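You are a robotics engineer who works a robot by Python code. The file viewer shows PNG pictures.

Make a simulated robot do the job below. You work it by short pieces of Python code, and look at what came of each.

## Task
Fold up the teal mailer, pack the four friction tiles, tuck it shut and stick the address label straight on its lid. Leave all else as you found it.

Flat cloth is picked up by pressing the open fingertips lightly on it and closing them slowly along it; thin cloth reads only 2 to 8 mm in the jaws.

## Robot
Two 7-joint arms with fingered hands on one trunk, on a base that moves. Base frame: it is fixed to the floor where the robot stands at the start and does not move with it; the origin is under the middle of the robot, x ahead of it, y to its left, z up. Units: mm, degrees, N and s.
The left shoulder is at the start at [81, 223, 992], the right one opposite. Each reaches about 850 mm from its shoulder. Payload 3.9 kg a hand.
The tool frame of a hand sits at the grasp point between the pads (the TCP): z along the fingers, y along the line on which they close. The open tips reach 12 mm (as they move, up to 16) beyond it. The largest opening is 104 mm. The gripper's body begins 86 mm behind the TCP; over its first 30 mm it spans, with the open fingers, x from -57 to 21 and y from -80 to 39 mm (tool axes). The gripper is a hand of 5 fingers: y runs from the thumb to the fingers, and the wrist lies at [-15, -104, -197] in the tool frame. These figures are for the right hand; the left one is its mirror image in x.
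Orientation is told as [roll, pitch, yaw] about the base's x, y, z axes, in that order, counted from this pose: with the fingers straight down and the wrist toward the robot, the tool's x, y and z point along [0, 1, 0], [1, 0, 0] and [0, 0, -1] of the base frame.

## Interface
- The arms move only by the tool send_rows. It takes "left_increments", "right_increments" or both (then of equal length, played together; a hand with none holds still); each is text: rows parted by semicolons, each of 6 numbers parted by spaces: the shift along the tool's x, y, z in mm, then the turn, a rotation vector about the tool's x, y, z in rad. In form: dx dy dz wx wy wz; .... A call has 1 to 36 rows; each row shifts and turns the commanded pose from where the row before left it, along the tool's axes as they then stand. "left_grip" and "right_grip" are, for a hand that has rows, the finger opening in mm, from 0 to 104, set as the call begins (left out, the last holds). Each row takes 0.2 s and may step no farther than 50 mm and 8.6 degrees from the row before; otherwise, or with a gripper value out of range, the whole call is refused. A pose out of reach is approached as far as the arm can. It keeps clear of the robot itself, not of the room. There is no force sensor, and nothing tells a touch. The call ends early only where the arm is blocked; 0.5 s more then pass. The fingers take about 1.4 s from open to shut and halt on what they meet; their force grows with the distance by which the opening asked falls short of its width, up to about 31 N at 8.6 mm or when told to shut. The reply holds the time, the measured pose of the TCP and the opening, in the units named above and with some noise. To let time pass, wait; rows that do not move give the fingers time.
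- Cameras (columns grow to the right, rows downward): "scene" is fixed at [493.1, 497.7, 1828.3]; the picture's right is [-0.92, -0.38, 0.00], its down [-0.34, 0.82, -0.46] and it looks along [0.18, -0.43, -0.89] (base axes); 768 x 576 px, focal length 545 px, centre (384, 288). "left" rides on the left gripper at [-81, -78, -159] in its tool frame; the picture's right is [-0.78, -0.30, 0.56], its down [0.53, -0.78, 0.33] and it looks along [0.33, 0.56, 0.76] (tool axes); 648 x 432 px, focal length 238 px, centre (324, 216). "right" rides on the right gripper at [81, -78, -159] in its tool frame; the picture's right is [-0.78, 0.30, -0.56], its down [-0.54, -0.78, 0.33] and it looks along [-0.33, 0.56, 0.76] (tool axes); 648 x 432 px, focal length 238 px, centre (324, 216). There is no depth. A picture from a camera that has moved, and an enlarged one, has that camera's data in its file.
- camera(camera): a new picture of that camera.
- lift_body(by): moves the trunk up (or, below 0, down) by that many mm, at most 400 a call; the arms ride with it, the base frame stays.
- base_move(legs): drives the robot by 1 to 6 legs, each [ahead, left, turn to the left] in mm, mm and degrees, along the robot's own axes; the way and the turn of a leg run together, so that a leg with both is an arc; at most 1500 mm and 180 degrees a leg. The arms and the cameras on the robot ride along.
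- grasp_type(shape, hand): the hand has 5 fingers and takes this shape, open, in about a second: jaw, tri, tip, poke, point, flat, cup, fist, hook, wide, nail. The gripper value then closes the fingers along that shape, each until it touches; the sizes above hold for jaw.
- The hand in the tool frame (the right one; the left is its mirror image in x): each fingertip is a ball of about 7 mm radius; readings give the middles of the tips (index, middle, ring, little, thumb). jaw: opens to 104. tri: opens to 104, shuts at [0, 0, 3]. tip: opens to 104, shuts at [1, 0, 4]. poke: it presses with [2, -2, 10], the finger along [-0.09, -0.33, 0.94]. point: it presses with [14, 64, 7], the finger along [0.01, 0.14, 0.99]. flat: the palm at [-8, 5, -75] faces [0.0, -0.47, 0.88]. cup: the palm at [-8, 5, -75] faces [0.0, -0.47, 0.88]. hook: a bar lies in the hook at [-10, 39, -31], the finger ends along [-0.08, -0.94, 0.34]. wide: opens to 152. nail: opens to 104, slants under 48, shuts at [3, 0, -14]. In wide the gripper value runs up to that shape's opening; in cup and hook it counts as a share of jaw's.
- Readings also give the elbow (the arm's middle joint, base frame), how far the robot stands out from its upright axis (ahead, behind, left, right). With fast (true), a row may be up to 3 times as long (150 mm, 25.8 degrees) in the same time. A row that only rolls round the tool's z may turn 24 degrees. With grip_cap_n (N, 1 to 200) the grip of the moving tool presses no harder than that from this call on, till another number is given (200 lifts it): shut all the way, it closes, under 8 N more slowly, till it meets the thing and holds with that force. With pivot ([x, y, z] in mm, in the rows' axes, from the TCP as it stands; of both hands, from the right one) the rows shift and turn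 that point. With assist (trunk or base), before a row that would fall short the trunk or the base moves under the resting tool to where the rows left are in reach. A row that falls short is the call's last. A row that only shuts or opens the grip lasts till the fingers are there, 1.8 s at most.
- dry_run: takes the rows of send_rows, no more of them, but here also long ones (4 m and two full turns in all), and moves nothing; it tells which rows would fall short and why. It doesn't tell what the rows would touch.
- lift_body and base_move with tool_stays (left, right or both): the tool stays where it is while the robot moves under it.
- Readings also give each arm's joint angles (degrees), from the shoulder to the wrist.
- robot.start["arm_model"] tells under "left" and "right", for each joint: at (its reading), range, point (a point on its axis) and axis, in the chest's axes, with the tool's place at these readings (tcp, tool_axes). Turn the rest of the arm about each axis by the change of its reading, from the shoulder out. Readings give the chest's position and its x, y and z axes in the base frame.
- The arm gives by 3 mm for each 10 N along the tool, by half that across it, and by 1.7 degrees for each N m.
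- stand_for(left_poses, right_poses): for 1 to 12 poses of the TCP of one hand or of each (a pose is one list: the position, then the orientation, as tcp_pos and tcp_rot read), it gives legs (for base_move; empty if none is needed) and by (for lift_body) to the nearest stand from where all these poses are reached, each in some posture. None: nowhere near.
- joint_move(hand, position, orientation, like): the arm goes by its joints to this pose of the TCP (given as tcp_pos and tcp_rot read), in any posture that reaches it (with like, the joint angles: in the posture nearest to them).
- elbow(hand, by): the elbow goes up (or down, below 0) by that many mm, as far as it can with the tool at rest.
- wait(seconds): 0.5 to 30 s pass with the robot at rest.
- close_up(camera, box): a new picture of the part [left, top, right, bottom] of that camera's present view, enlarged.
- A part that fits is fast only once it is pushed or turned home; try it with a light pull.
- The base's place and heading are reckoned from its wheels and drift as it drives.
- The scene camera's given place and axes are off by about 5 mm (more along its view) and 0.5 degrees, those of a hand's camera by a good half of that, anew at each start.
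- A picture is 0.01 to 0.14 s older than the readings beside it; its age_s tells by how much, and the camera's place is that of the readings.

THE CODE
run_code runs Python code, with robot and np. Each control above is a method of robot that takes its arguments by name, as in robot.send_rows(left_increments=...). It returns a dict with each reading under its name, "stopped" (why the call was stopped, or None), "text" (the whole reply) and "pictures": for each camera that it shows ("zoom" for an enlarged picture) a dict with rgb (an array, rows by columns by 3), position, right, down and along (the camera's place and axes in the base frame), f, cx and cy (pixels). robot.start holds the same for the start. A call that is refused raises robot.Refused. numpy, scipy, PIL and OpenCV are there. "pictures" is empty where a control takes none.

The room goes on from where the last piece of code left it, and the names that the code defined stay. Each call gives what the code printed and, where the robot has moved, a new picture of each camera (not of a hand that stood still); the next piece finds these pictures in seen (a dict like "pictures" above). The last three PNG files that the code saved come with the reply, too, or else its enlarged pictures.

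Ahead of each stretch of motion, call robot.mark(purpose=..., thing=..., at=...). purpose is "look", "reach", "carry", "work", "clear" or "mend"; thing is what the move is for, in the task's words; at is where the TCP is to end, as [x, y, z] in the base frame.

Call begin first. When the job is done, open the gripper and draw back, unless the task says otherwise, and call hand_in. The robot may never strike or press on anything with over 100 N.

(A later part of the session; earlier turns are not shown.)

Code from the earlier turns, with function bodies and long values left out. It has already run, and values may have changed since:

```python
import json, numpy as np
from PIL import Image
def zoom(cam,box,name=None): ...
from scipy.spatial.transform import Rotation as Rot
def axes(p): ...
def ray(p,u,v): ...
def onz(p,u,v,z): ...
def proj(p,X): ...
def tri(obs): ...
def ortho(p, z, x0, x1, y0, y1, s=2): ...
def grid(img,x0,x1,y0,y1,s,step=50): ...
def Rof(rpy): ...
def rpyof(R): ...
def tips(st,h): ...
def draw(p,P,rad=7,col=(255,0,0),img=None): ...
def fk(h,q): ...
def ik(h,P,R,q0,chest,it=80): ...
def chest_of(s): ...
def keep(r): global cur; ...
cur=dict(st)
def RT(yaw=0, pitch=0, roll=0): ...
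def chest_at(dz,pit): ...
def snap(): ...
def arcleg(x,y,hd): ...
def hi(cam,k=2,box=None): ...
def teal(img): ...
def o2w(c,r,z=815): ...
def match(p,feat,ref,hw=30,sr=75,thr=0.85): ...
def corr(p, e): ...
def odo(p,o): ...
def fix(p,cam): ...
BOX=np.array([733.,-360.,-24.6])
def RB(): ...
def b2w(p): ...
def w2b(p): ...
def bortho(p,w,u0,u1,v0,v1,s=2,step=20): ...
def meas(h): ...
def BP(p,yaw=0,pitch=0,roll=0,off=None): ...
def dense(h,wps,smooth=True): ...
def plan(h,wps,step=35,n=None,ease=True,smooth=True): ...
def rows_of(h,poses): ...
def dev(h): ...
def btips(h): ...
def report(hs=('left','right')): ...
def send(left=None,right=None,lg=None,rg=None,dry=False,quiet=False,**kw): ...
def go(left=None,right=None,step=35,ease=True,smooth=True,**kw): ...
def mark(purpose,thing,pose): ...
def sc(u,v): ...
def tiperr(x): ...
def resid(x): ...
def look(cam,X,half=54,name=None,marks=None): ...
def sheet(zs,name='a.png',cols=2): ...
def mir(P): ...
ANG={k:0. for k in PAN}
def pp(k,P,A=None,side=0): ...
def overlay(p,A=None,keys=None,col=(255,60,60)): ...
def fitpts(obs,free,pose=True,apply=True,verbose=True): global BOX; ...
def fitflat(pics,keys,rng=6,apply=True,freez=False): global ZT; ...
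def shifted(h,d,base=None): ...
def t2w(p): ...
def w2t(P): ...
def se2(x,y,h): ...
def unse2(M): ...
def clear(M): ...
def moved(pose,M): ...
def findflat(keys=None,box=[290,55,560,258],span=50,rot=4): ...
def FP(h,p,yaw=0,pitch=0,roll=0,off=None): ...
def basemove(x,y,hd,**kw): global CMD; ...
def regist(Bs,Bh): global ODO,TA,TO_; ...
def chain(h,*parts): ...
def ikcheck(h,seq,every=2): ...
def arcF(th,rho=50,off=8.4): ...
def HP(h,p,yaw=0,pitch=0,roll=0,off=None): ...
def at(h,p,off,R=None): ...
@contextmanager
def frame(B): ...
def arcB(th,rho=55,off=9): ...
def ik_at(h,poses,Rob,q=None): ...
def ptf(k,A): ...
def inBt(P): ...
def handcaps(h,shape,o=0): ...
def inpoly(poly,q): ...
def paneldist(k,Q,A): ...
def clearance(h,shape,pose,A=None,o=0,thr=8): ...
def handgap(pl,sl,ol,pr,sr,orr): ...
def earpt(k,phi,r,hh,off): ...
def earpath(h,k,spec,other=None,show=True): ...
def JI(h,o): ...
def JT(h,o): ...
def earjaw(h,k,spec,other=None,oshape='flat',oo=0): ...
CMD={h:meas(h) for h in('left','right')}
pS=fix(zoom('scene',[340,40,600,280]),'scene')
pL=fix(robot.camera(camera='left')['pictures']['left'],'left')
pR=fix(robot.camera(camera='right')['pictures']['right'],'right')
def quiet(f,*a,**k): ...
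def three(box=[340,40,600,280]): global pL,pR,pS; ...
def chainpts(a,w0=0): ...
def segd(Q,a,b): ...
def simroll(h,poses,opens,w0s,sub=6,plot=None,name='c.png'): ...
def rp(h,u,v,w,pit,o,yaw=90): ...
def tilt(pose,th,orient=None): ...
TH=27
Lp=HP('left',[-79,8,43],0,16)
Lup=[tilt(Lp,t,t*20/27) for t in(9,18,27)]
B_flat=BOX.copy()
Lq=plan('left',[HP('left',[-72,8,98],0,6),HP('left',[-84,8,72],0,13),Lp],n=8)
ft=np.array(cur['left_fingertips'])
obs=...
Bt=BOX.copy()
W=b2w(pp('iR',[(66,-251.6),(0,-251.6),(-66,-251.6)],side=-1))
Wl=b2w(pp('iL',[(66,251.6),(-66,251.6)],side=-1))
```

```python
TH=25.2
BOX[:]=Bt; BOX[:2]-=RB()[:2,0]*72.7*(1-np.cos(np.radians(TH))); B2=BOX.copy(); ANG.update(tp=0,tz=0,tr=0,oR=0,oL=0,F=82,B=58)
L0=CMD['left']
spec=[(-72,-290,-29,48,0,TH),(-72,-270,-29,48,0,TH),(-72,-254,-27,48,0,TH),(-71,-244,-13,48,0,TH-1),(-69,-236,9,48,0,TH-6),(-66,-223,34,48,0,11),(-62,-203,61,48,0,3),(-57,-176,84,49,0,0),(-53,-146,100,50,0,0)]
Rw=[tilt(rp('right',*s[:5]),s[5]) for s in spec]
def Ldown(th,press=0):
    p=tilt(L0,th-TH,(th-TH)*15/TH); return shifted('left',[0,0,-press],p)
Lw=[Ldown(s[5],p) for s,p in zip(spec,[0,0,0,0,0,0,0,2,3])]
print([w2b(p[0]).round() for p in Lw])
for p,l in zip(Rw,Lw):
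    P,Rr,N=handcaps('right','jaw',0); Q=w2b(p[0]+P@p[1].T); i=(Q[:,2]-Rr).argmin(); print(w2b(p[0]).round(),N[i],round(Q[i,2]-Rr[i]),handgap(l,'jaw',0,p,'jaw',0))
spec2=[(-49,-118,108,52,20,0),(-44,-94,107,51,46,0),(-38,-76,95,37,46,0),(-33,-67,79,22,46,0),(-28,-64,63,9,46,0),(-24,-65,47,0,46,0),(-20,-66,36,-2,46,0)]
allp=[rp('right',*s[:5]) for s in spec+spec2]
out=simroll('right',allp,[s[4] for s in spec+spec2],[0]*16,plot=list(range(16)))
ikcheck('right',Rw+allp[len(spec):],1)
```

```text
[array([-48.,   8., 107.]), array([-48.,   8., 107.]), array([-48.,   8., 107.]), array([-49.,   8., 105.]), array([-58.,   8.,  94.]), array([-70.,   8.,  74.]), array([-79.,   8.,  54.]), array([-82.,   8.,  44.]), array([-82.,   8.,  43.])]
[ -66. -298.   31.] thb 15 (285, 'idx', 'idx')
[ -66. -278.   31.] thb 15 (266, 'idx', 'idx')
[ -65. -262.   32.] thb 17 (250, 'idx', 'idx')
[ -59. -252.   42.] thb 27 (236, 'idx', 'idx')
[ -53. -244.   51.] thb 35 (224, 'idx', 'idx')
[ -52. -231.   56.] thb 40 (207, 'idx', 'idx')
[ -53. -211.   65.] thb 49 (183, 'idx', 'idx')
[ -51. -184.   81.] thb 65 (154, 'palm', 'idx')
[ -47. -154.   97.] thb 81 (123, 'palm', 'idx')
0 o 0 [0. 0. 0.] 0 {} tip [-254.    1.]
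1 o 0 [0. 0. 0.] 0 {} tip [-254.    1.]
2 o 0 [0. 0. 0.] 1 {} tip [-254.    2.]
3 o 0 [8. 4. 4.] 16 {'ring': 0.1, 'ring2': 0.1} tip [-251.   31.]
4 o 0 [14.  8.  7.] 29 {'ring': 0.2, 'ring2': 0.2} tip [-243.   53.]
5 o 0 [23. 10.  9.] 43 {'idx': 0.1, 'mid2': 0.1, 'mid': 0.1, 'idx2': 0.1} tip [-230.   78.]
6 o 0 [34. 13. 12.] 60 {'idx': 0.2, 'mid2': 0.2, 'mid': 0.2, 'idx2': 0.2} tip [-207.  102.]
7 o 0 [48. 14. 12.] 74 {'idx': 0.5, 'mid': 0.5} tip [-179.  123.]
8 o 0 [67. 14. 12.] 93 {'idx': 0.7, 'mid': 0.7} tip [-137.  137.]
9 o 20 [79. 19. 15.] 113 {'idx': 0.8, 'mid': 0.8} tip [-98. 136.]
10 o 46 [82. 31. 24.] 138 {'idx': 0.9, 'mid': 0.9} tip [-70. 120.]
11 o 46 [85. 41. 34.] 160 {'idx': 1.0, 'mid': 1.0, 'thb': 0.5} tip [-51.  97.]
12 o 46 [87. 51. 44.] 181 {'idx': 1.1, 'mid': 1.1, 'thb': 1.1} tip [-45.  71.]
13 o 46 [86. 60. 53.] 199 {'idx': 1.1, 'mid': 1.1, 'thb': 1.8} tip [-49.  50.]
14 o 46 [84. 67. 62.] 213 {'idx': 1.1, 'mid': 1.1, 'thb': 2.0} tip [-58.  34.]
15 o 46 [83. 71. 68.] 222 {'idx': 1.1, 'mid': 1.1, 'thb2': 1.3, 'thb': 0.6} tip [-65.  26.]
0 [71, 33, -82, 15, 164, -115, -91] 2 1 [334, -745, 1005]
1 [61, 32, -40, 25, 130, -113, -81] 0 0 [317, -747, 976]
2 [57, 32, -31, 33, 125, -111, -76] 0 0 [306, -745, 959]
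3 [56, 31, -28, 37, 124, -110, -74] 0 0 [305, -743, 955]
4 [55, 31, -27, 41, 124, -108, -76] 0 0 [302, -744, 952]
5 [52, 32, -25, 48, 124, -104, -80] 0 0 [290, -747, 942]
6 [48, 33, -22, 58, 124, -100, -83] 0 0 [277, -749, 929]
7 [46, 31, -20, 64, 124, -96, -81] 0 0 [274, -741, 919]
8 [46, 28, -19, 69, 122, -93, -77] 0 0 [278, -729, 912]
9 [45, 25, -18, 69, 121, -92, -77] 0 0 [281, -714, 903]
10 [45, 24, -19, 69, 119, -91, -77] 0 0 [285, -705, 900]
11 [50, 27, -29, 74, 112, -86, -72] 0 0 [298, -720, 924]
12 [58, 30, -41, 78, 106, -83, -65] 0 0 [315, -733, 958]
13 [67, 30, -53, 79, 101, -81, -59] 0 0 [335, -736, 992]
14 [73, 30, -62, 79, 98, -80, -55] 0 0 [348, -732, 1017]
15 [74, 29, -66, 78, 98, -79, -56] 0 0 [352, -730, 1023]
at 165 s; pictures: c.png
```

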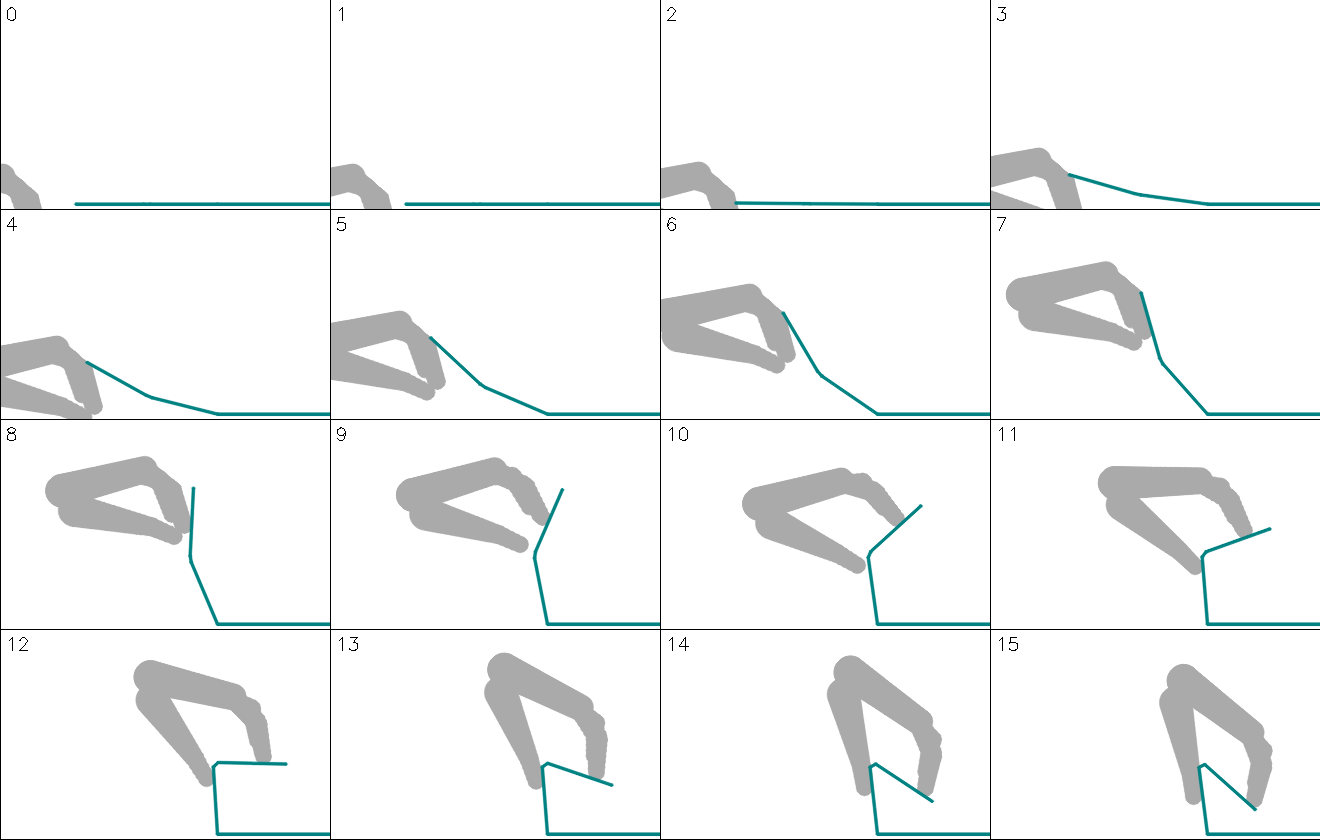

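```python
spec=[(-59,-274,-29,48,0,TH,76),(-59,-254,-27,48,0,TH,76),(-59,-244,-13,48,0,TH-1,76),(-59,-236,9,48,0,TH-6,77),(-58,-223,34,48,0,11,79),(-57,-203,61,48,0,3,82),(-55,-176,84,49,0,0,85),(-52,-146,100,50,0,0,88)]
def rtilt(h,s,fr=0.6):
    p=rp(h,*s[:5],yaw=s[6]); off=JI(h,s[4]); tip=p[0]+p[1]@off
    q=tilt((tip,p[1]),s[5],s[5]*fr); return q[0]-q[1]@off,q[1]
Rw=[rtilt('right',s) for s in spec]
Lw=[Ldown(s[5],p) for s,p in zip(spec,[0,0,0,0,0,0,2,3])]
for p,l in zip(Rw,Lw):
    P,Rr,N=handcaps('right','jaw',0); Q=w2b(p[0]+P@p[1].T); i=(Q[:,2]-Rr).argmin(); print(w2b(p[0]).round(),N[i],round(Q[i,2]-Rr[i]),'wrist',round((Q[:,2]-Rr)[N=='wrist'].min()))
def interp(ws,k):
    from scipy.interpolate import PchipInterpolator
    from scipy.spatial.transform import Slerp
    t=np.r_[0,np.cumsum(k)]; fp=PchipInterpolator(t,np.array([w[0] for w in ws])); fr=Slerp(t,Rot.from_matrix(np.array([w[1] for w in ws]))); s=np.arange(1,t[-1]+1)
    return list(zip(fp(s),fr(s).as_matrix()))
ks=[4,2,2,2,2,2,2,2]
R=interp([CMD['right']]+Rw,ks); Lq=interp([CMD['left']]+Lw,ks)
A=dict(ANG); 
ikcheck('right',R,2)
r=robot.dry_run(left_increments=rows_of('left',Lq)[0],right_increments=rows_of('right',R)[0]); print(r['text'])
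print([btips('right')[0]],[w2b(p[0]+p[1]@JI('right',0)).round() for p in R[:7]])
```

```text
[ -56. -283.   26.] thb 11 wrist 42
[ -55. -263.   28.] thb 13 wrist 44
[ -50. -253.   39.] thb 23 wrist 55
[ -45. -245.   49.] thb 33 wrist 63
[ -45. -232.   55.] thb 39 wrist 69
[ -49. -211.   65.] thb 49 wrist 76
[ -50. -184.   81.] thb 65 wrist 88
[ -46. -154.   97.] thb 81 wrist 100
0 [42, 40, -19, 53, 127, -101, -70] 0 0 [239, -779, 927]
2 [45, 37, -17, 50, 121, -99, -75] 0 0 [255, -768, 929]
4 [43, 36, -15, 55, 119, -96, -75] 0 0 [247, -766, 920]
6 [41, 35, -14, 59, 118, -94, -73] 0 0 [245, -761, 914]
8 [42, 35, -14, 60, 118, -93, -72] 0 0 [249, -758, 914]
10 [42, 34, -13, 62, 118, -93, -75] 0 0 [251, -755, 912]
12 [42, 33, -13, 65, 119, -93, -78] 0 0 [252, -750, 908]
14 [42, 32, -14, 68, 120, -93, -78] 0 0 [254, -744, 905]
16 [43, 29, -15, 70, 120, -92, -77] 0 0 [265, -734, 905]
17 [44, 28, -17, 71, 121, -92, -76] 0 0 [273, -727, 906]
every row is in reach
left fingertips at the last pose, as now bent (base frame): [[515.0, -372.0, 860.0], [516.0, -355.0, 862.0], [515.0, -338.0, 865.0], [516.0, -323.0, 878.0], [505.0, -366.0, 860.0]]
right fingertips at the last pose, as now bent (base frame): [[547.0, -520.0, 920.0], [562.0, -523.0, 919.0], [580.0, -524.0, 922.0], [596.0, -533.0, 932.0], [553.0, -527.0, 918.0]]
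[array([-115. , -276.7,   38.7])] [array([ -93., -276.,   36.]), array([ -75., -276.,   33.]), array([ -63., -275.,   31.]), array([ -59., -274.,   30.]), array([ -58., -265.,   30.]), array([ -58., -254.,   32.]), array([ -56., -248.,   36.])]
at 165 s; pictures: scene
```

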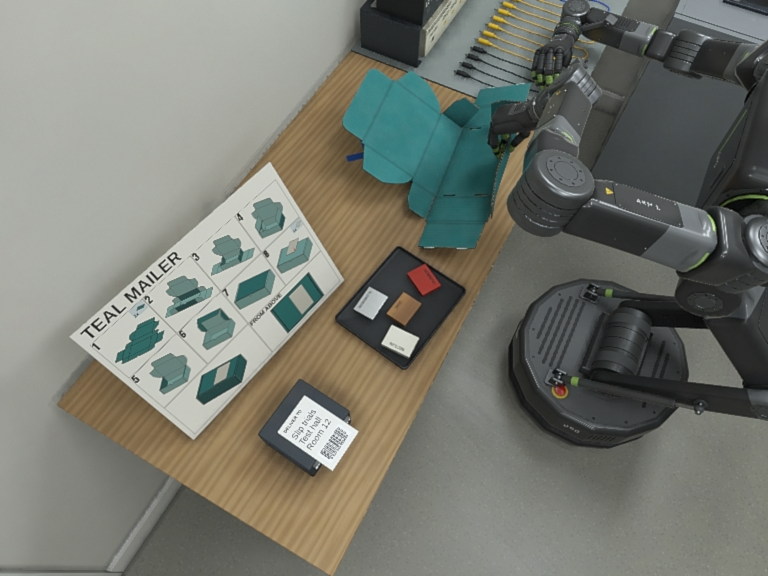

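```python
mark('work','teal mailer, right side wall',R[-1])
send(Lq[:10],R[:10])
def settilt(th):
    BOX[:]=B2; ANG.update(tp=th,tz=72.7*np.sin(np.radians(th))); BOX[:2]+=RB()[:2,0]*72.7*(1-np.cos(np.radians(th)))
settilt(TH-6); ANG.update(oR=14,sR=8,iR=7)
three(); BOX[:]=B2
```

```text
left tcp [-58.5   9.3  93.6] dev [-0.4  1.6 -0.4] [0.2 0.  0.2] open 0.0 idx [-56.5   2.3  89.4] thb [-67.4  10.4  91.3] q [110, 21, -106, 115, 61, -79, 100] elb [452, -46, 1195]
right tcp [ -44.3 -248.7   49.8] dev [ 0.9 -3.9  1.3] [ 0.  -0.1 -0.2] open 0.1 idx [ -48.4 -240.1   51.3] thb [ -44.7 -248.7   48.6] q [45, 41, -26, 62, 130, -87, -76] elb [242, -785, 932]
at 167 s; pictures: scene, right, left, a.png, b.png
```

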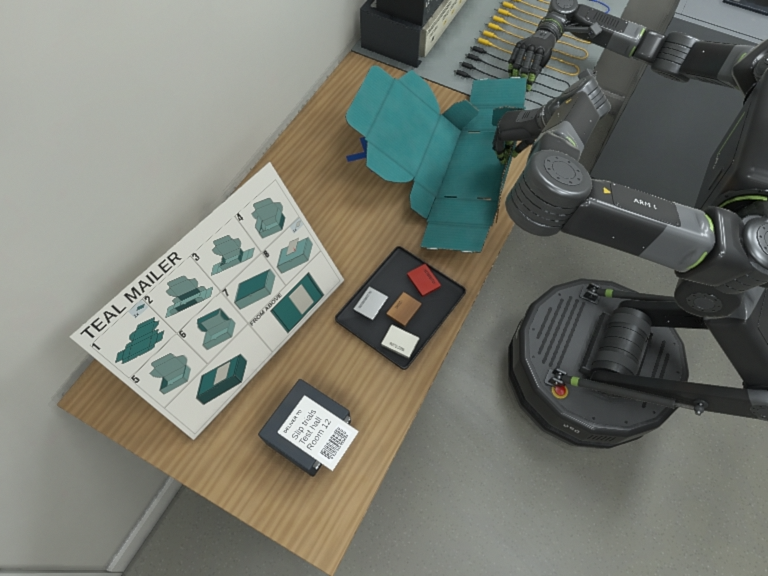

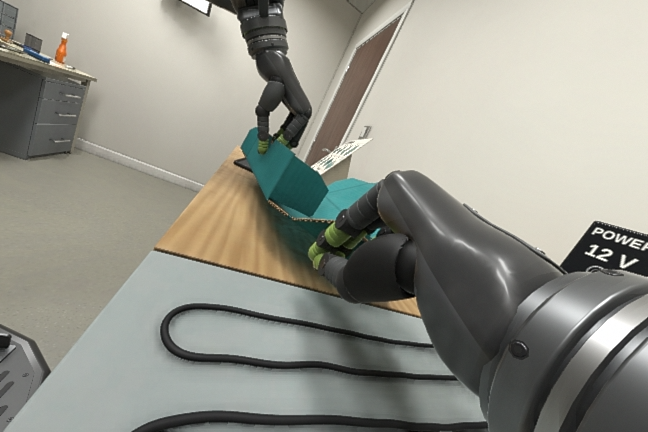

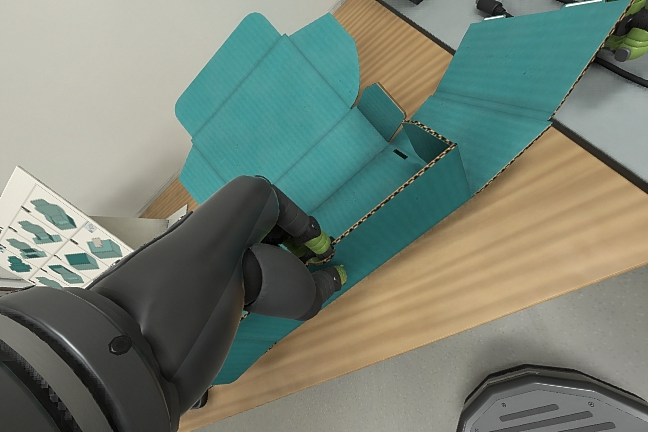

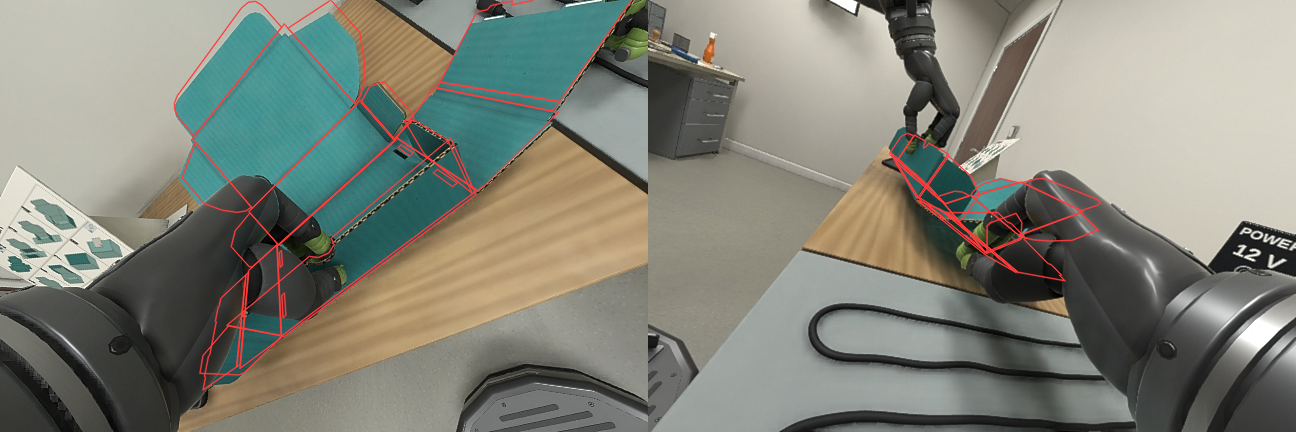

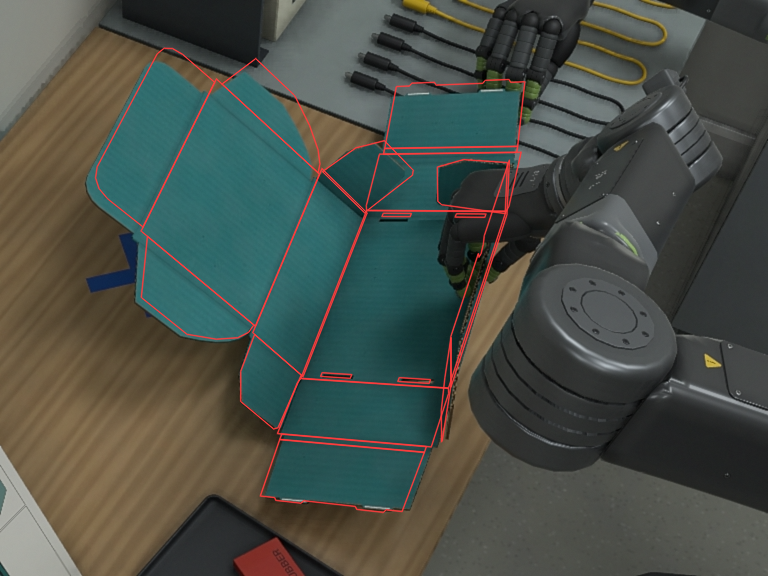

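```python
send(Lq[10:],R[10:])
settilt(0); ANG.update(oR=67,sR=14,iR=12)
three()
```

```text
left tcp [-80.3   8.3  45.1] dev [1.5 0.6 2.4] [ 0.1 -0.1  0.1] open 0.0 idx [-76.7   2.7  41.9] thb [-88.1   8.2  41.5] q [105, 15, -115, 123, 41, -87, 118] elb [461, -83, 1165]
right tcp [ -47.4 -155.7   98.3] dev [-1.1 -1.9  1.1] [-0.2  0.   0.2] open 0.1 idx [ -53.3 -148.1   99.1] thb [ -47.6 -155.7   97. ] q [47, 35, -28, 72, 130, -86, -79] elb [266, -755, 925]
at 169 s; pictures: scene, right, left, a.png, b.png
```

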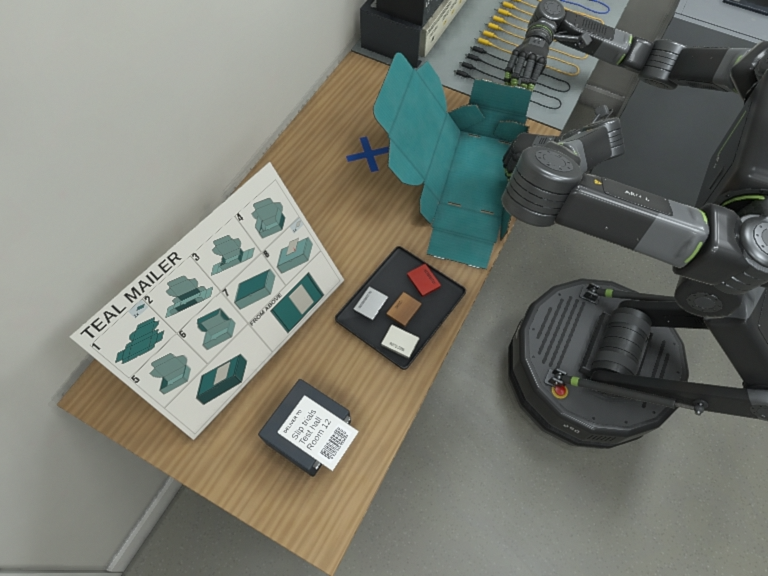

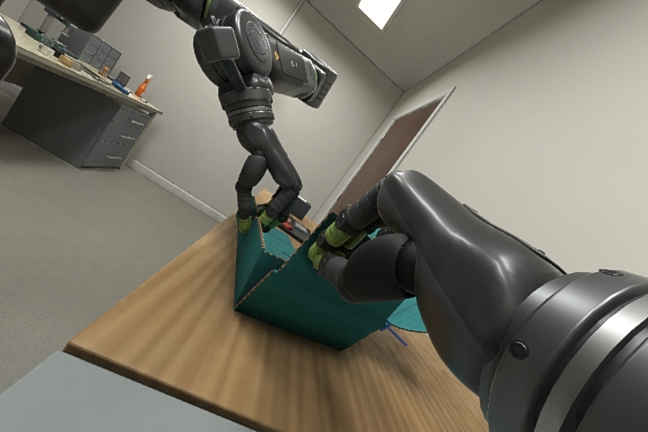

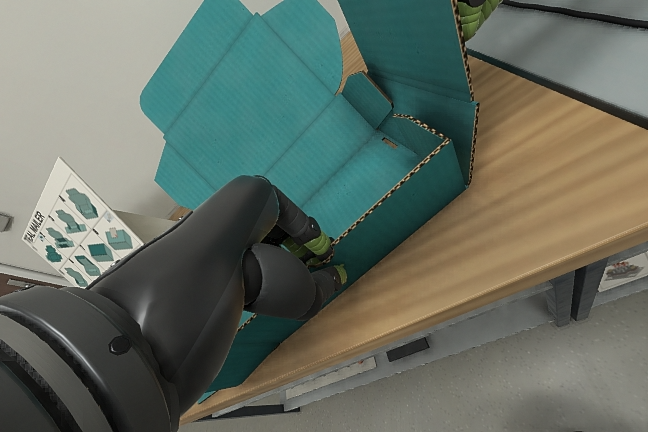

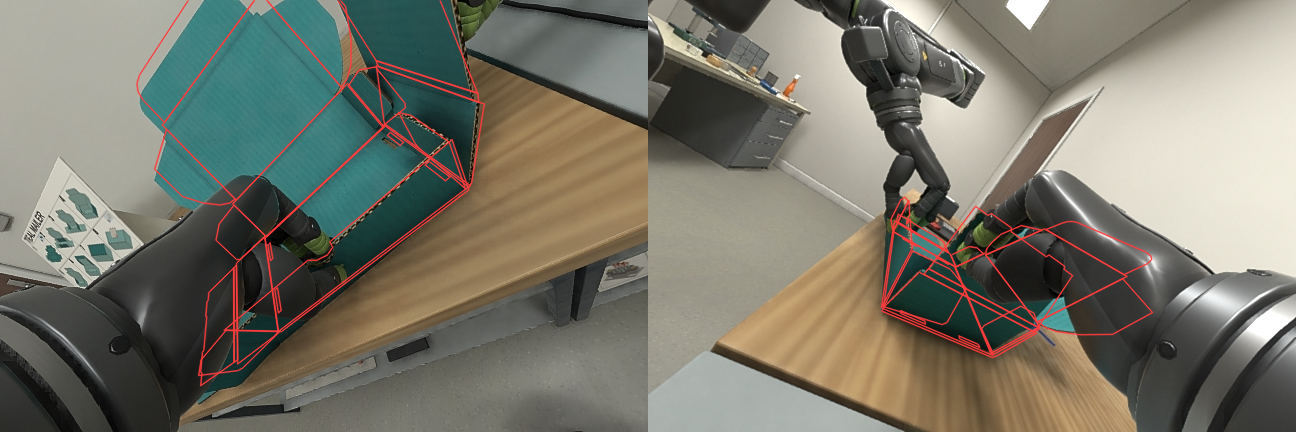

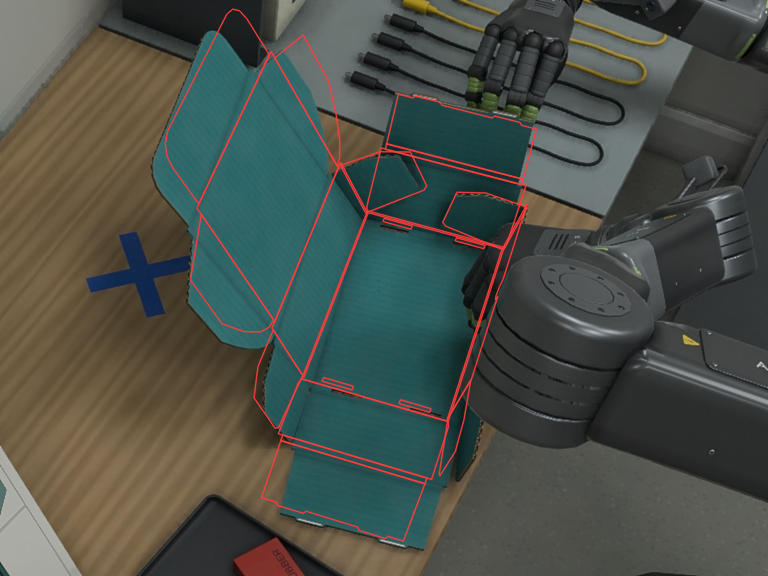

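```python
obs=[(pS,(279,512),'iL',(66,251.6),1),(pS,(425,549),'iL',(-66,251.6),1),(pS,(397,227),'base',(37.75,-106.7),1),(pS,(396,95),'iR',(66,-251.6),1),(pS,(533,122),'iR',(-66,-251.6),1),
(pL,(449,140),'F',(-138.3,-110),0),(pL,(390,143),'base',(37.75,-106.7),1),(pL,(478,103),'oR',(-73,-180.3),0),(pL,(466,188),'base',(-71.3,-113),0),(pL,(336,94),'B',(139,-102),1),(pS,(331,174),'B',(139,-102),1),
(pR,(236,310),'base',(-71.3,-113),-1),(pR,(341,350),'base',(71.3,-113),-1),(pR,(285,263),'oR',(-73,-180.3),0)]
fitpts(obs,['tp','tz','tr','F','B','oR','iR','oL'])
print(pp('base',[(71.3,113),(71.3,-113),(-71.3,113),(-71.3,-113)],side=-1).round(1))
sheet([overlay(pL),overlay(pR)],cols=2); Image.fromarray(overlay(pS)).save('b.png'); report(); print(cur['left_fingertips'])
```

```text
{'tp': np.float64(0.8), 'tz': np.float64(3.1), 'tr': np.float64(0.2), 'F': np.float64(78.8), 'B': np.float64(55.0), 'oR': np.float64(70.2), 'iR': np.float64(2.5), 'oL': np.float64(-1.9)} box [ 587.9 -365.3    5.3] shift [-5.9  4.8  3. ] res [-0.0, 0.2, -0.9, -0.5, -0.8, 0.2, -2.1, -0.8, 1.0, 0.4, 1.1, -1.7, -0.8, -1.1, -2.2, -0.9, 1.3, -2.5, -0.7, 1.6, 0.8, 1.1, 0.4, -2.7, 1.0, 0.2, -6.8, 1.7]
[[  71.3  113.     2.4]
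 [  71.3 -113.     1.7]
 [ -71.3  113.     4.4]
 [ -71.3 -113.     3.8]]
left tcp [-74.3   7.3  45.1] dev [1.5 0.5 2.4] [ 0.1 -0.1  0.1] open 0.0 idx [-71.    1.5  41.9] thb [-82.    7.5  41.5] q [105, 15, -115, 123, 41, -87, 118] elb [461, -83, 1165]
right tcp [ -50.1 -158.3   98.3] dev [-1.2 -1.9  1.1] [-0.2  0.   0.2] open 0.1 idx [ -55.7 -150.4   99.1] thb [ -50.3 -158.3   97. ] q [47, 35, -28, 72, 130, -86, -79] elb [266, -755, 925]
[[-5.2, 3.7, 3.8], [11.1, 1.1, 3.3], [26.9, -1.0, 0.3], [42.6, 1.9, -12.4], [-1.3, -8.2, 2.0]]
at 169 s; pictures: a.png, b.png
```

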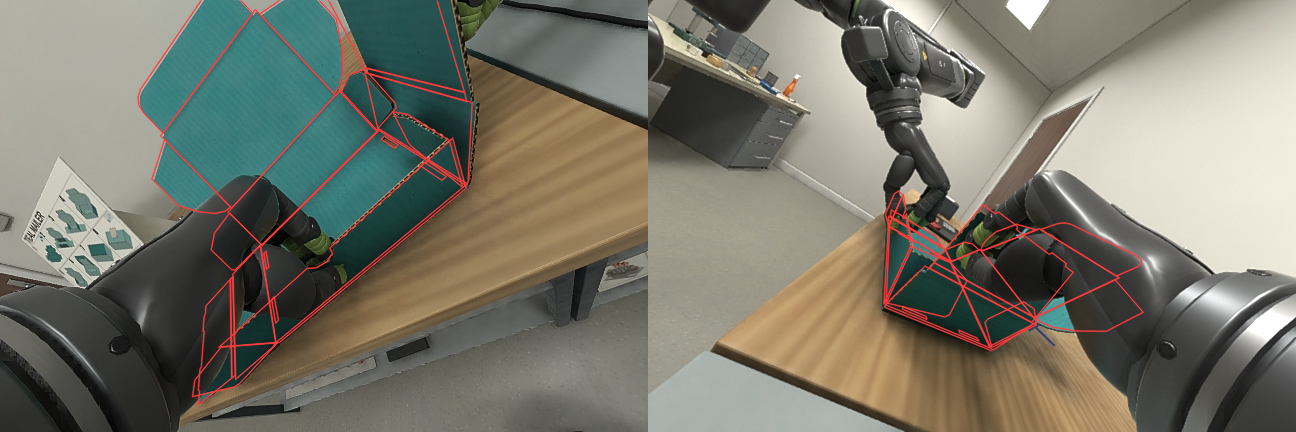

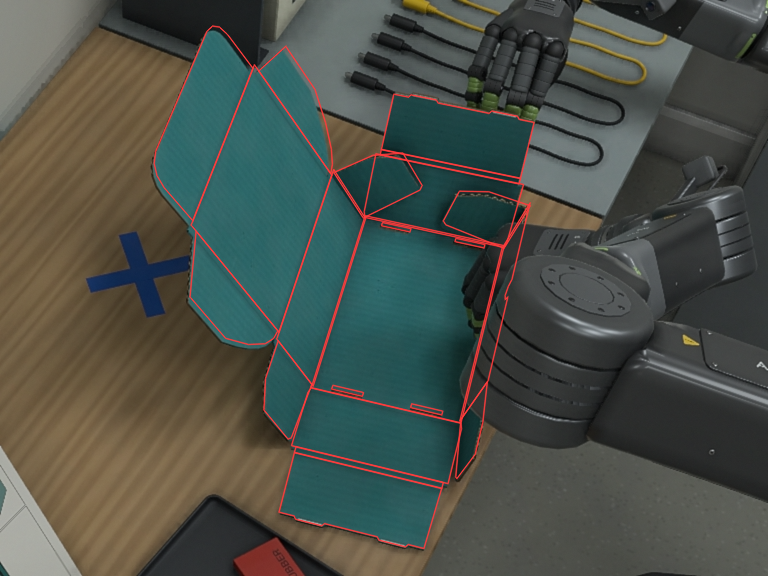

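```python
ANG.update(tp=0,tz=0,tr=0,oL=0); B2=BOX.copy()
spec2=[(-52,-124,106,52,22),(-48,-99,107,51,46)]
R=interp([CMD['right']]+[rp('right',*s) for s in spec2],[3,3])
Lq=plan('left',[shifted('left',[0,0,-3])],n=3)
for p in R: print(w2b(p[0]).round(),w2b(p[0]+p[1]@JT('right',46)).round(),handgap(Lq[-1],'jaw',0,p,'jaw',46))
send(Lq,R,rg=46); print(cur['right_fingertips'])
ANG.update(oR=82,sR=30,iR=23)
three()
```

```text
[ -48. -150.   97.] [ -49. -168.   71.] (103, 'palm', 'idx')
[ -47. -144.   96.] [ -48. -161.   70.] (97, 'palm', 'idx')
[ -46. -138.   94.] [ -46. -155.   68.] (92, 'palm', 'idx')
[ -45. -132.   92.] [ -45. -149.   66.] (86, 'palm', 'idx')
[ -43. -127.   90.] [ -43. -144.   63.] (80, 'palm', 'idx')
[ -42. -121.   86.] [ -42. -138.   60.] (75, 'palm', 'idx')
left tcp [-74.3   7.3  44.8] dev [1.5 0.5 5.1] [-0.  -0.1  0.1] open 0.0 idx [-70.9   1.5  41.6] thb [-82.4   7.6  40.9] q [105, 15, -115, 122, 41, -87, 117] elb [460, -80, 1163]
right tcp [ -44.1 -123.7   87.5] dev [-2.1 -2.7  1.3] [0.2 0.1 0.1] open 48.0 idx [ -49.4 -100.4  110.2] thb [ -43.9 -140.8   61.2] q [50, 29, -30, 66, 129, -90, -81] elb [290, -729, 922]
[[5.3, 32.3, 3.9], [-10.9, 30.5, 3.9], [-27.6, 30.8, 0.4], [-43.1, 31.6, -12.3], [-0.2, -31.2, 3.1]]
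at 171 s; pictures: scene, right, a.png, b.png
```

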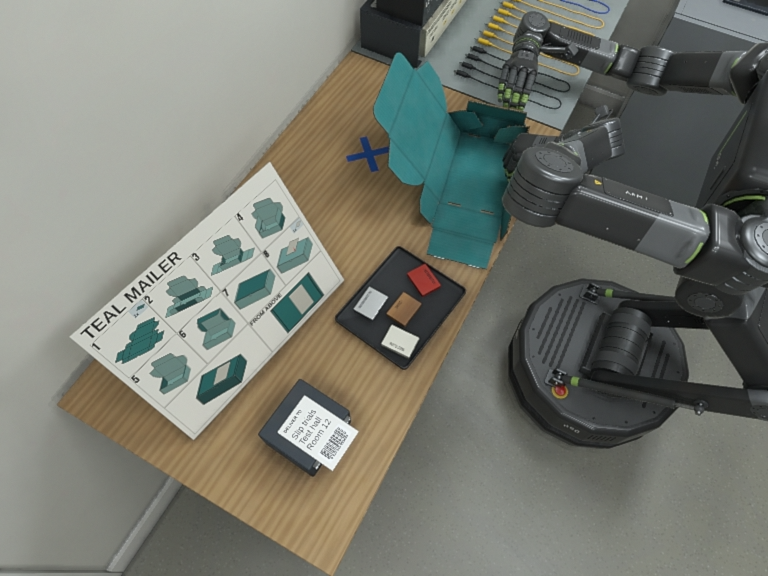

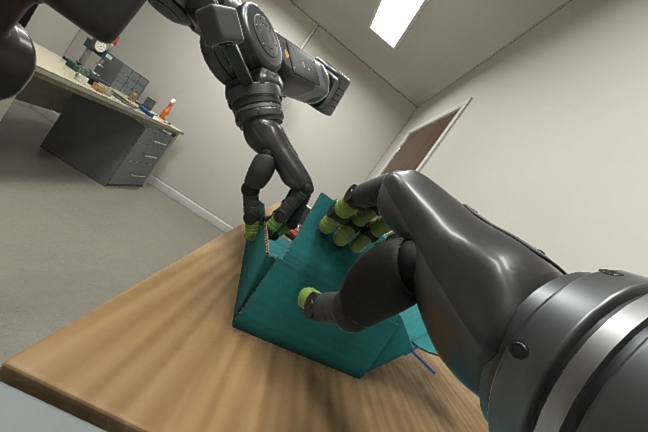

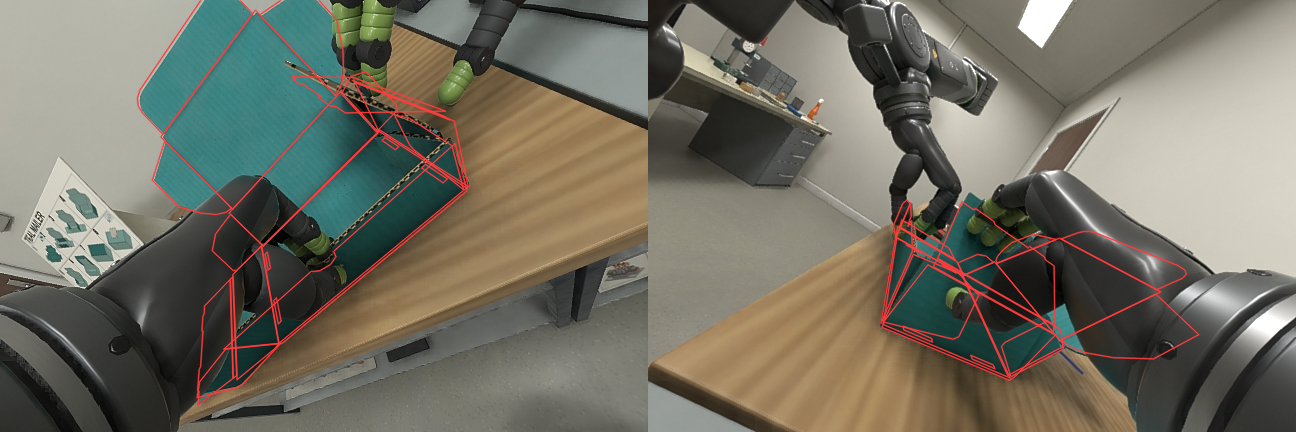

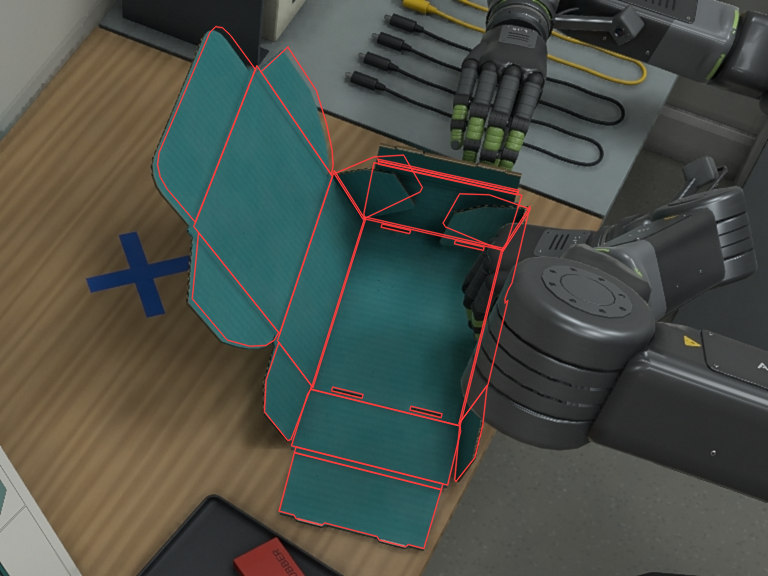

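```python
zL=look('left',b2w([-30,-105,65]),half=108); zR=look('right',b2w([-50,-110,55]),half=108); zS=look('scene',b2w([0,-100,55]),half=48)
sheet([zL,zR,overlay(zL),overlay(zR)],cols=2); Image.fromarray(zS['rgb']).save('b.png')
```

```text
at 171 s; pictures: a.png, b.png
```

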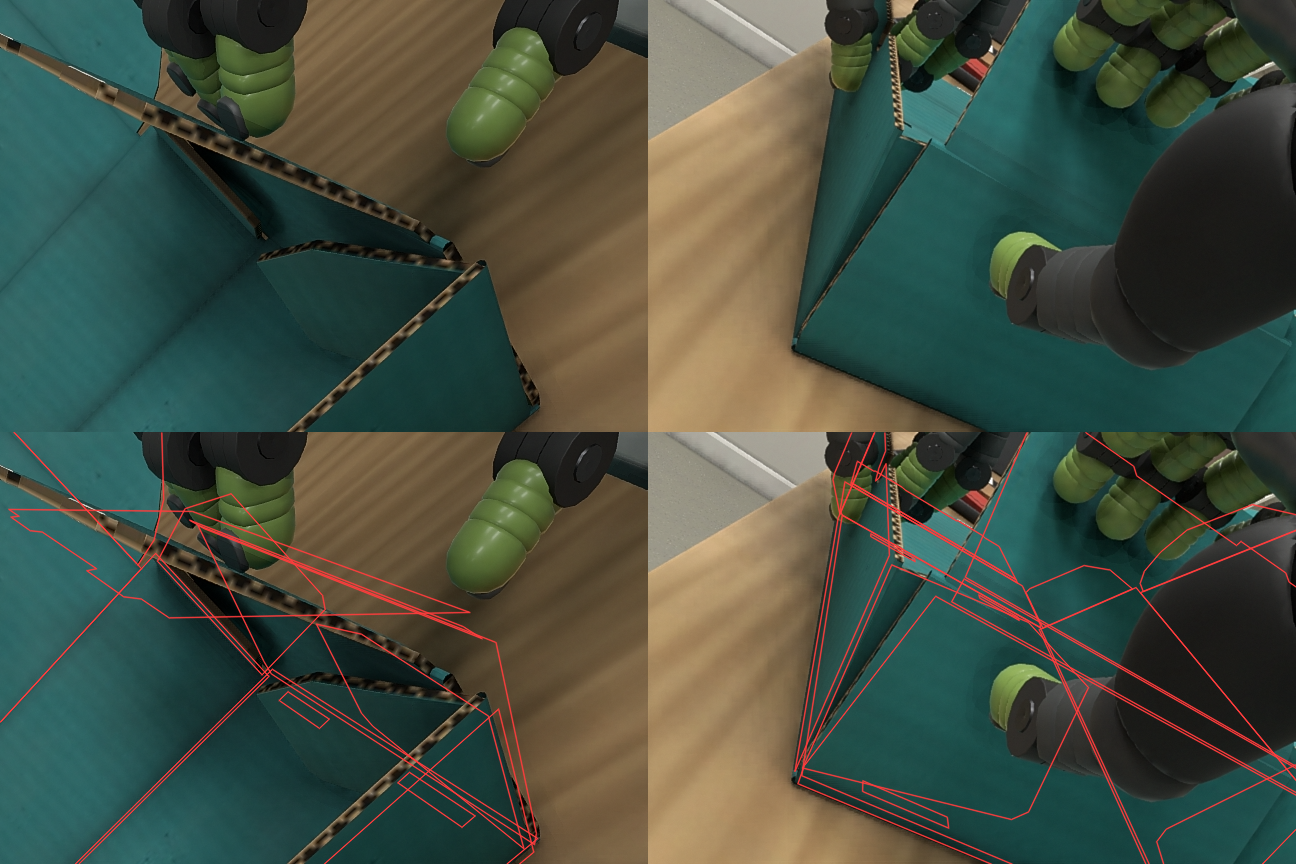

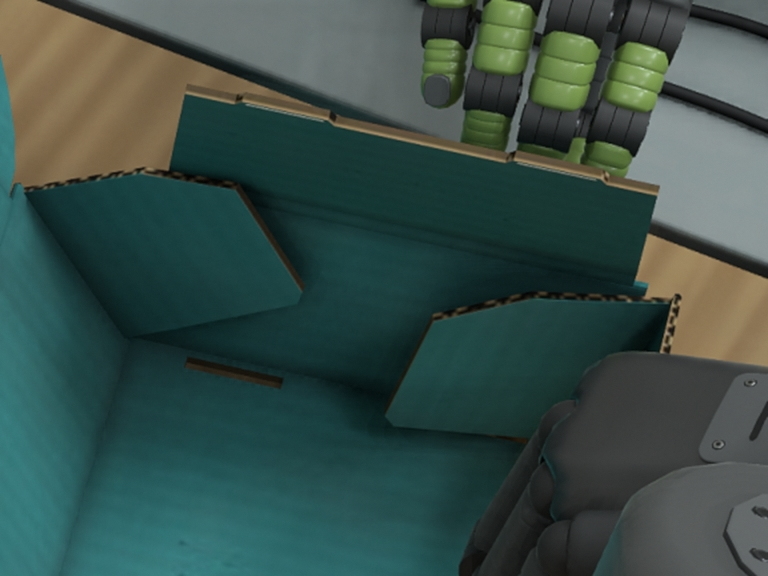

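```python
obs=[(zS,(187,90),'iR',(66,-251.6),0),(zS,(658,189),'iR',(-66,-251.6),0),(zS,(646,287),'oR',(-73,-180.3),0),(zS,(433,317),'eFR',(-120.5,-177),0),(zS,(537,297),'eFR',(-133.5,-151.5),0),(zS,(392,427),'eFR',(-73.8,-173),1),(zS,(678,297),'F',(-138.3,-110),0),
(zS,(238,184),'eBR',(120.5,-177),0),(zS,(146,172),'eBR',(133.5,-151.5),0),(zS,(303,290),'eBR',(77.5,-177),0),(zS,(18,186),'B',(139,-110),0),(zS,(234,373),'base',(37.75,-106.7),1),(zS,(130,338),'base',(71.3,-110),1),
(zL,(483,263),'F',(-138.3,-110),0),(zL,(260,258),'eFR',(-120.5,-177),0),(zL,(315,245),'eFR',(-133.5,-151.5),0),(zL,(449,246),'oR',(-73,-180.3),0),(zL,(535,407),'base',(-71.3,-113),0),(zL,(264,236),'eBR',(77.5,-177),0),
(zR,(795-648,349),'base',(-71.3,-113),-1),(zR,(928-648,143),'oR',(-73,-180.3),-1),(zR,(900-648,132),'F',(-138.3,-110),0)]
ANG.update(sR=14)
fitpts(obs,['F','B','oR','iR','eFR','eBR'])
sheet([overlay(zL),overlay(zR)],cols=2); Image.fromarray(overlay(zS)).save('b.png'); report(); print(btips('right'))
```

```text
{'F': np.float64(80.8), 'B': np.float64(53.9), 'oR': np.float64(92.5), 'iR': np.float64(10.4), 'eFR': np.float64(107.9), 'eBR': np.float64(97.1)} box [ 588.  -364.3    5.8] shift [0.  1.  0.5] res [-0.4, -0.2, 0.8, 0.3, 1.0, -0.6, 0.9, -0.4, -0.1, -1.2, 0.9, -0.1, 0.5, -0.7, 1.3, 1.1, 0.4, -0.3, 1.7, 1.2, 1.0, -0.8, 0.3, 0.0, -0.1, 1.1, -0.8, 0.8, -0.3, 0.6, 0.5, 0.4, -0.5, 0.6, -0.1, 0.3, -3.3, -4.0, 1.4, 1.0, 2.5, 0.3, 1.7, -0.7]
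left tcp [-74.3   6.9  44.8] dev [1.6 0.5 5.1] [-0.  -0.1  0.1] open 0.0 idx [-71.    1.1  41.6] thb [-82.4   7.4  40.9] q [105, 15, -115, 122, 41, -87, 117] elb [460, -80, 1163]
right tcp [ -45.4 -124.3   87.5] dev [-2.1 -2.7  1.3] [0.2 0.1 0.1] open 48.0 idx [ -50.4 -100.9  110.2] thb [ -45.4 -141.4   61.2] q [50, 29, -30, 66, 129, -90, -81] elb [290, -729, 922]
[[ -50.4 -100.9  110.2]
 [ -34.2 -102.2  108.8]
 [ -17.6 -104.9  111.2]
 [  -2.1 -114.4  119.7]
 [ -45.4 -141.4   61.2]]
at 171 s; pictures: a.png, b.png
```

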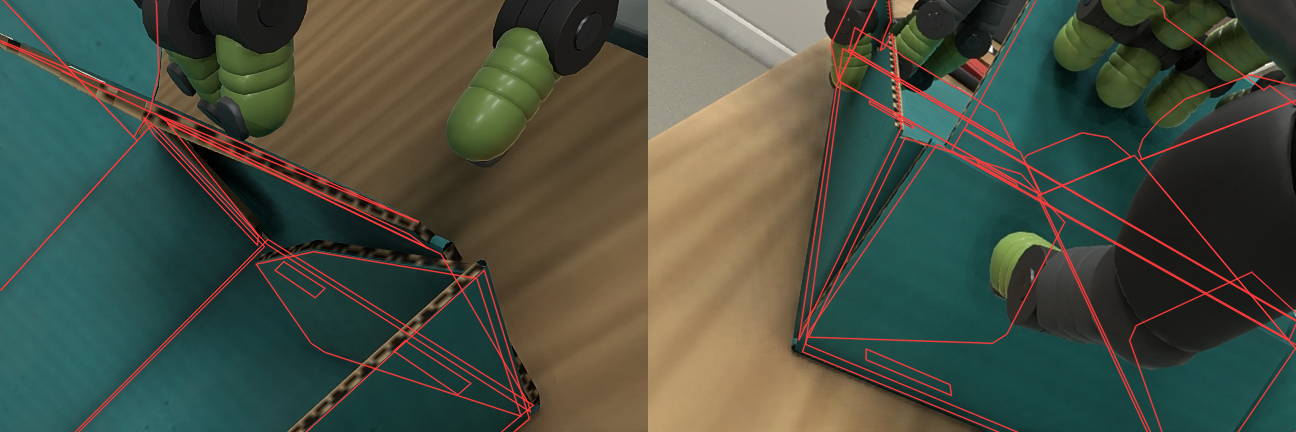

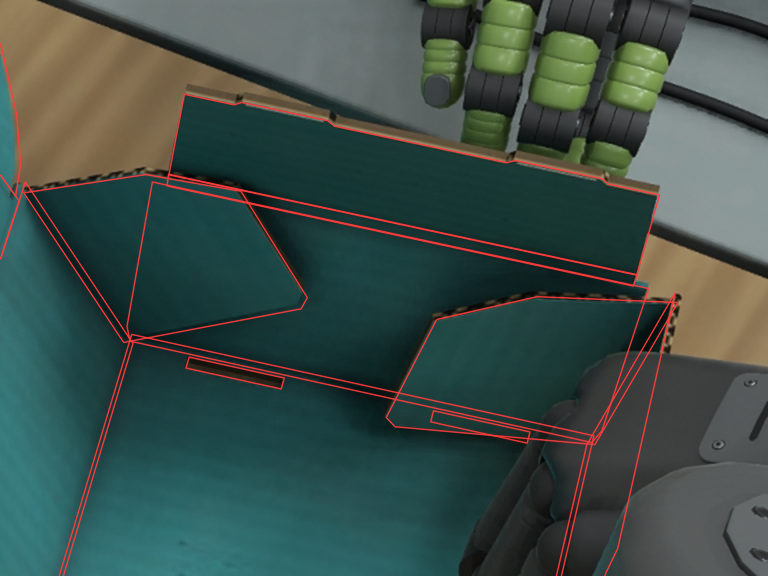

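```python
def thp(h,u,v,w,pit,o): return HP(h,[u,v if h=='right' else -v,w],90,pit,0,off=JT(h,o))
spec3=[(-42,-127,56,48,46),(-40,-121.5,55,36,46),(-37,-120.5,54,21,46),(-34,-120.5,50,10,46),(-32,-120.5,46,4,46)]
Rw=[thp('right',*s) for s in spec3]
for p in Rw: print(w2b(p[0]).round(),w2b(p[0]+p[1]@JI('right',46)).round(),handgap(CMD['left'],'jaw',0,p,'jaw',46))
R=interp([CMD['right']]+Rw,[2,2,3,2,2])
send(None,R); print(cur['right_fingertips'])
ANG.update(oR=88,sR=60,iR=58,B=85,eFR=92,eBR=92)
three()
```

```text
[ -42. -108.   81.] [-48. -85. 101.] (61, 'palm', 'idx')
[-40. -98.  76.] [-46. -72.  90.] (50, 'idx2', 'idx')
[-37. -93.  68.] [-43. -63.  75.] (42, 'idx', 'idx')
[-34. -90.  58.] [-40. -60.  60.] (38, 'idx2', 'idx')
[-32. -90.  51.] [-38. -60.  49.] (34, 'idx2', 'idx')
right tcp [-33.6 -89.2  52.8] dev [-1.6  0.6  1.6] [ 0.4 -0.2  0.1] open 45.8 idx [-39.8 -59.2  51.2] thb [ -33.4 -120.    47.3] q [66, 28, -52, 82, 96, -85, -57] elb [341, -725, 984]
[[6.1, 29.8, 3.9], [-10.8, 29.8, 4.7], [-27.6, 30.8, 0.4], [-43.1, 31.6, -12.3], [-0.2, -31.2, 3.1]]
at 174 s; pictures: scene, right, a.png, b.png
```

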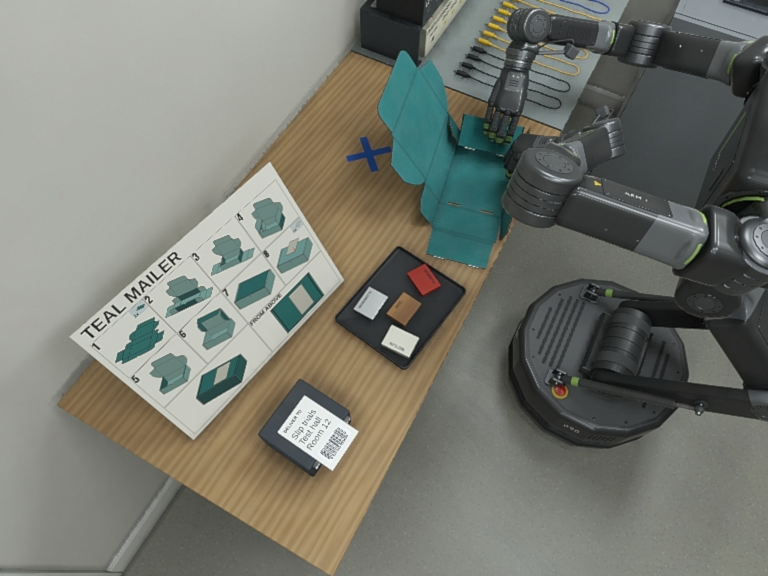

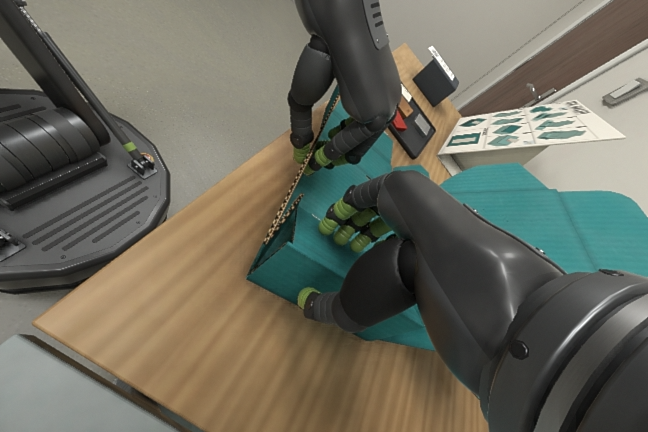

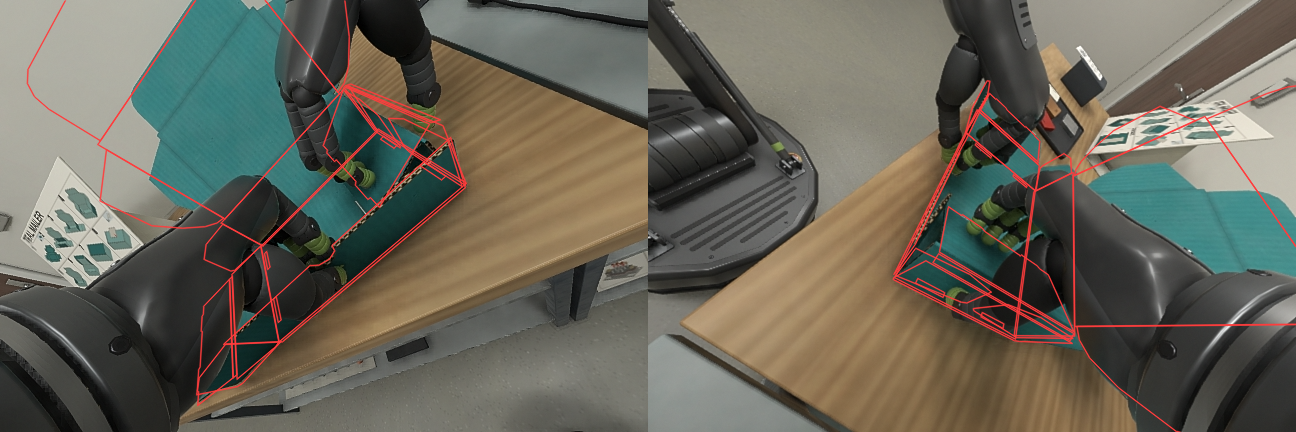

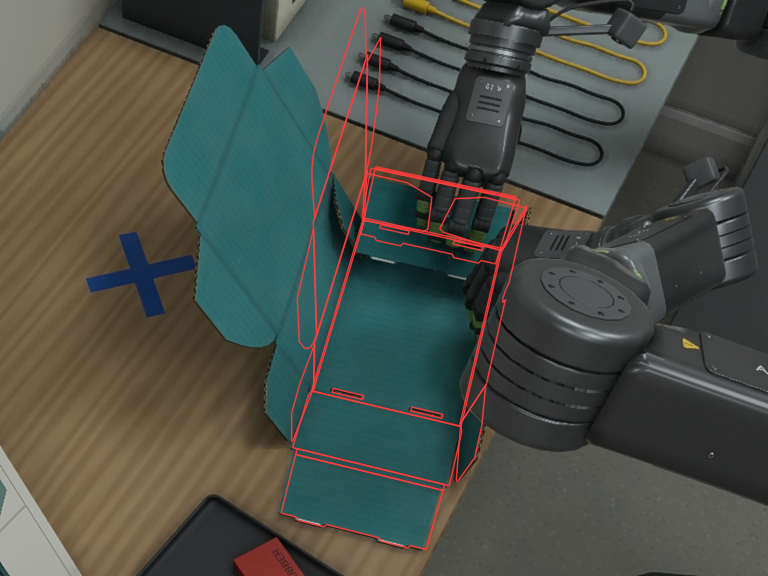

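```python
zL=look('left',b2w([-30,-85,55]),half=108); zR=look('right',b2w([-60,-85,55]),half=81); zS=look('scene',b2w([0,-90,55]),half=48)
sheet([zL,zR],cols=2); Image.fromarray(zS['rgb']).save('b.png')
```

```text
at 174 s; pictures: a.png, b.png
```

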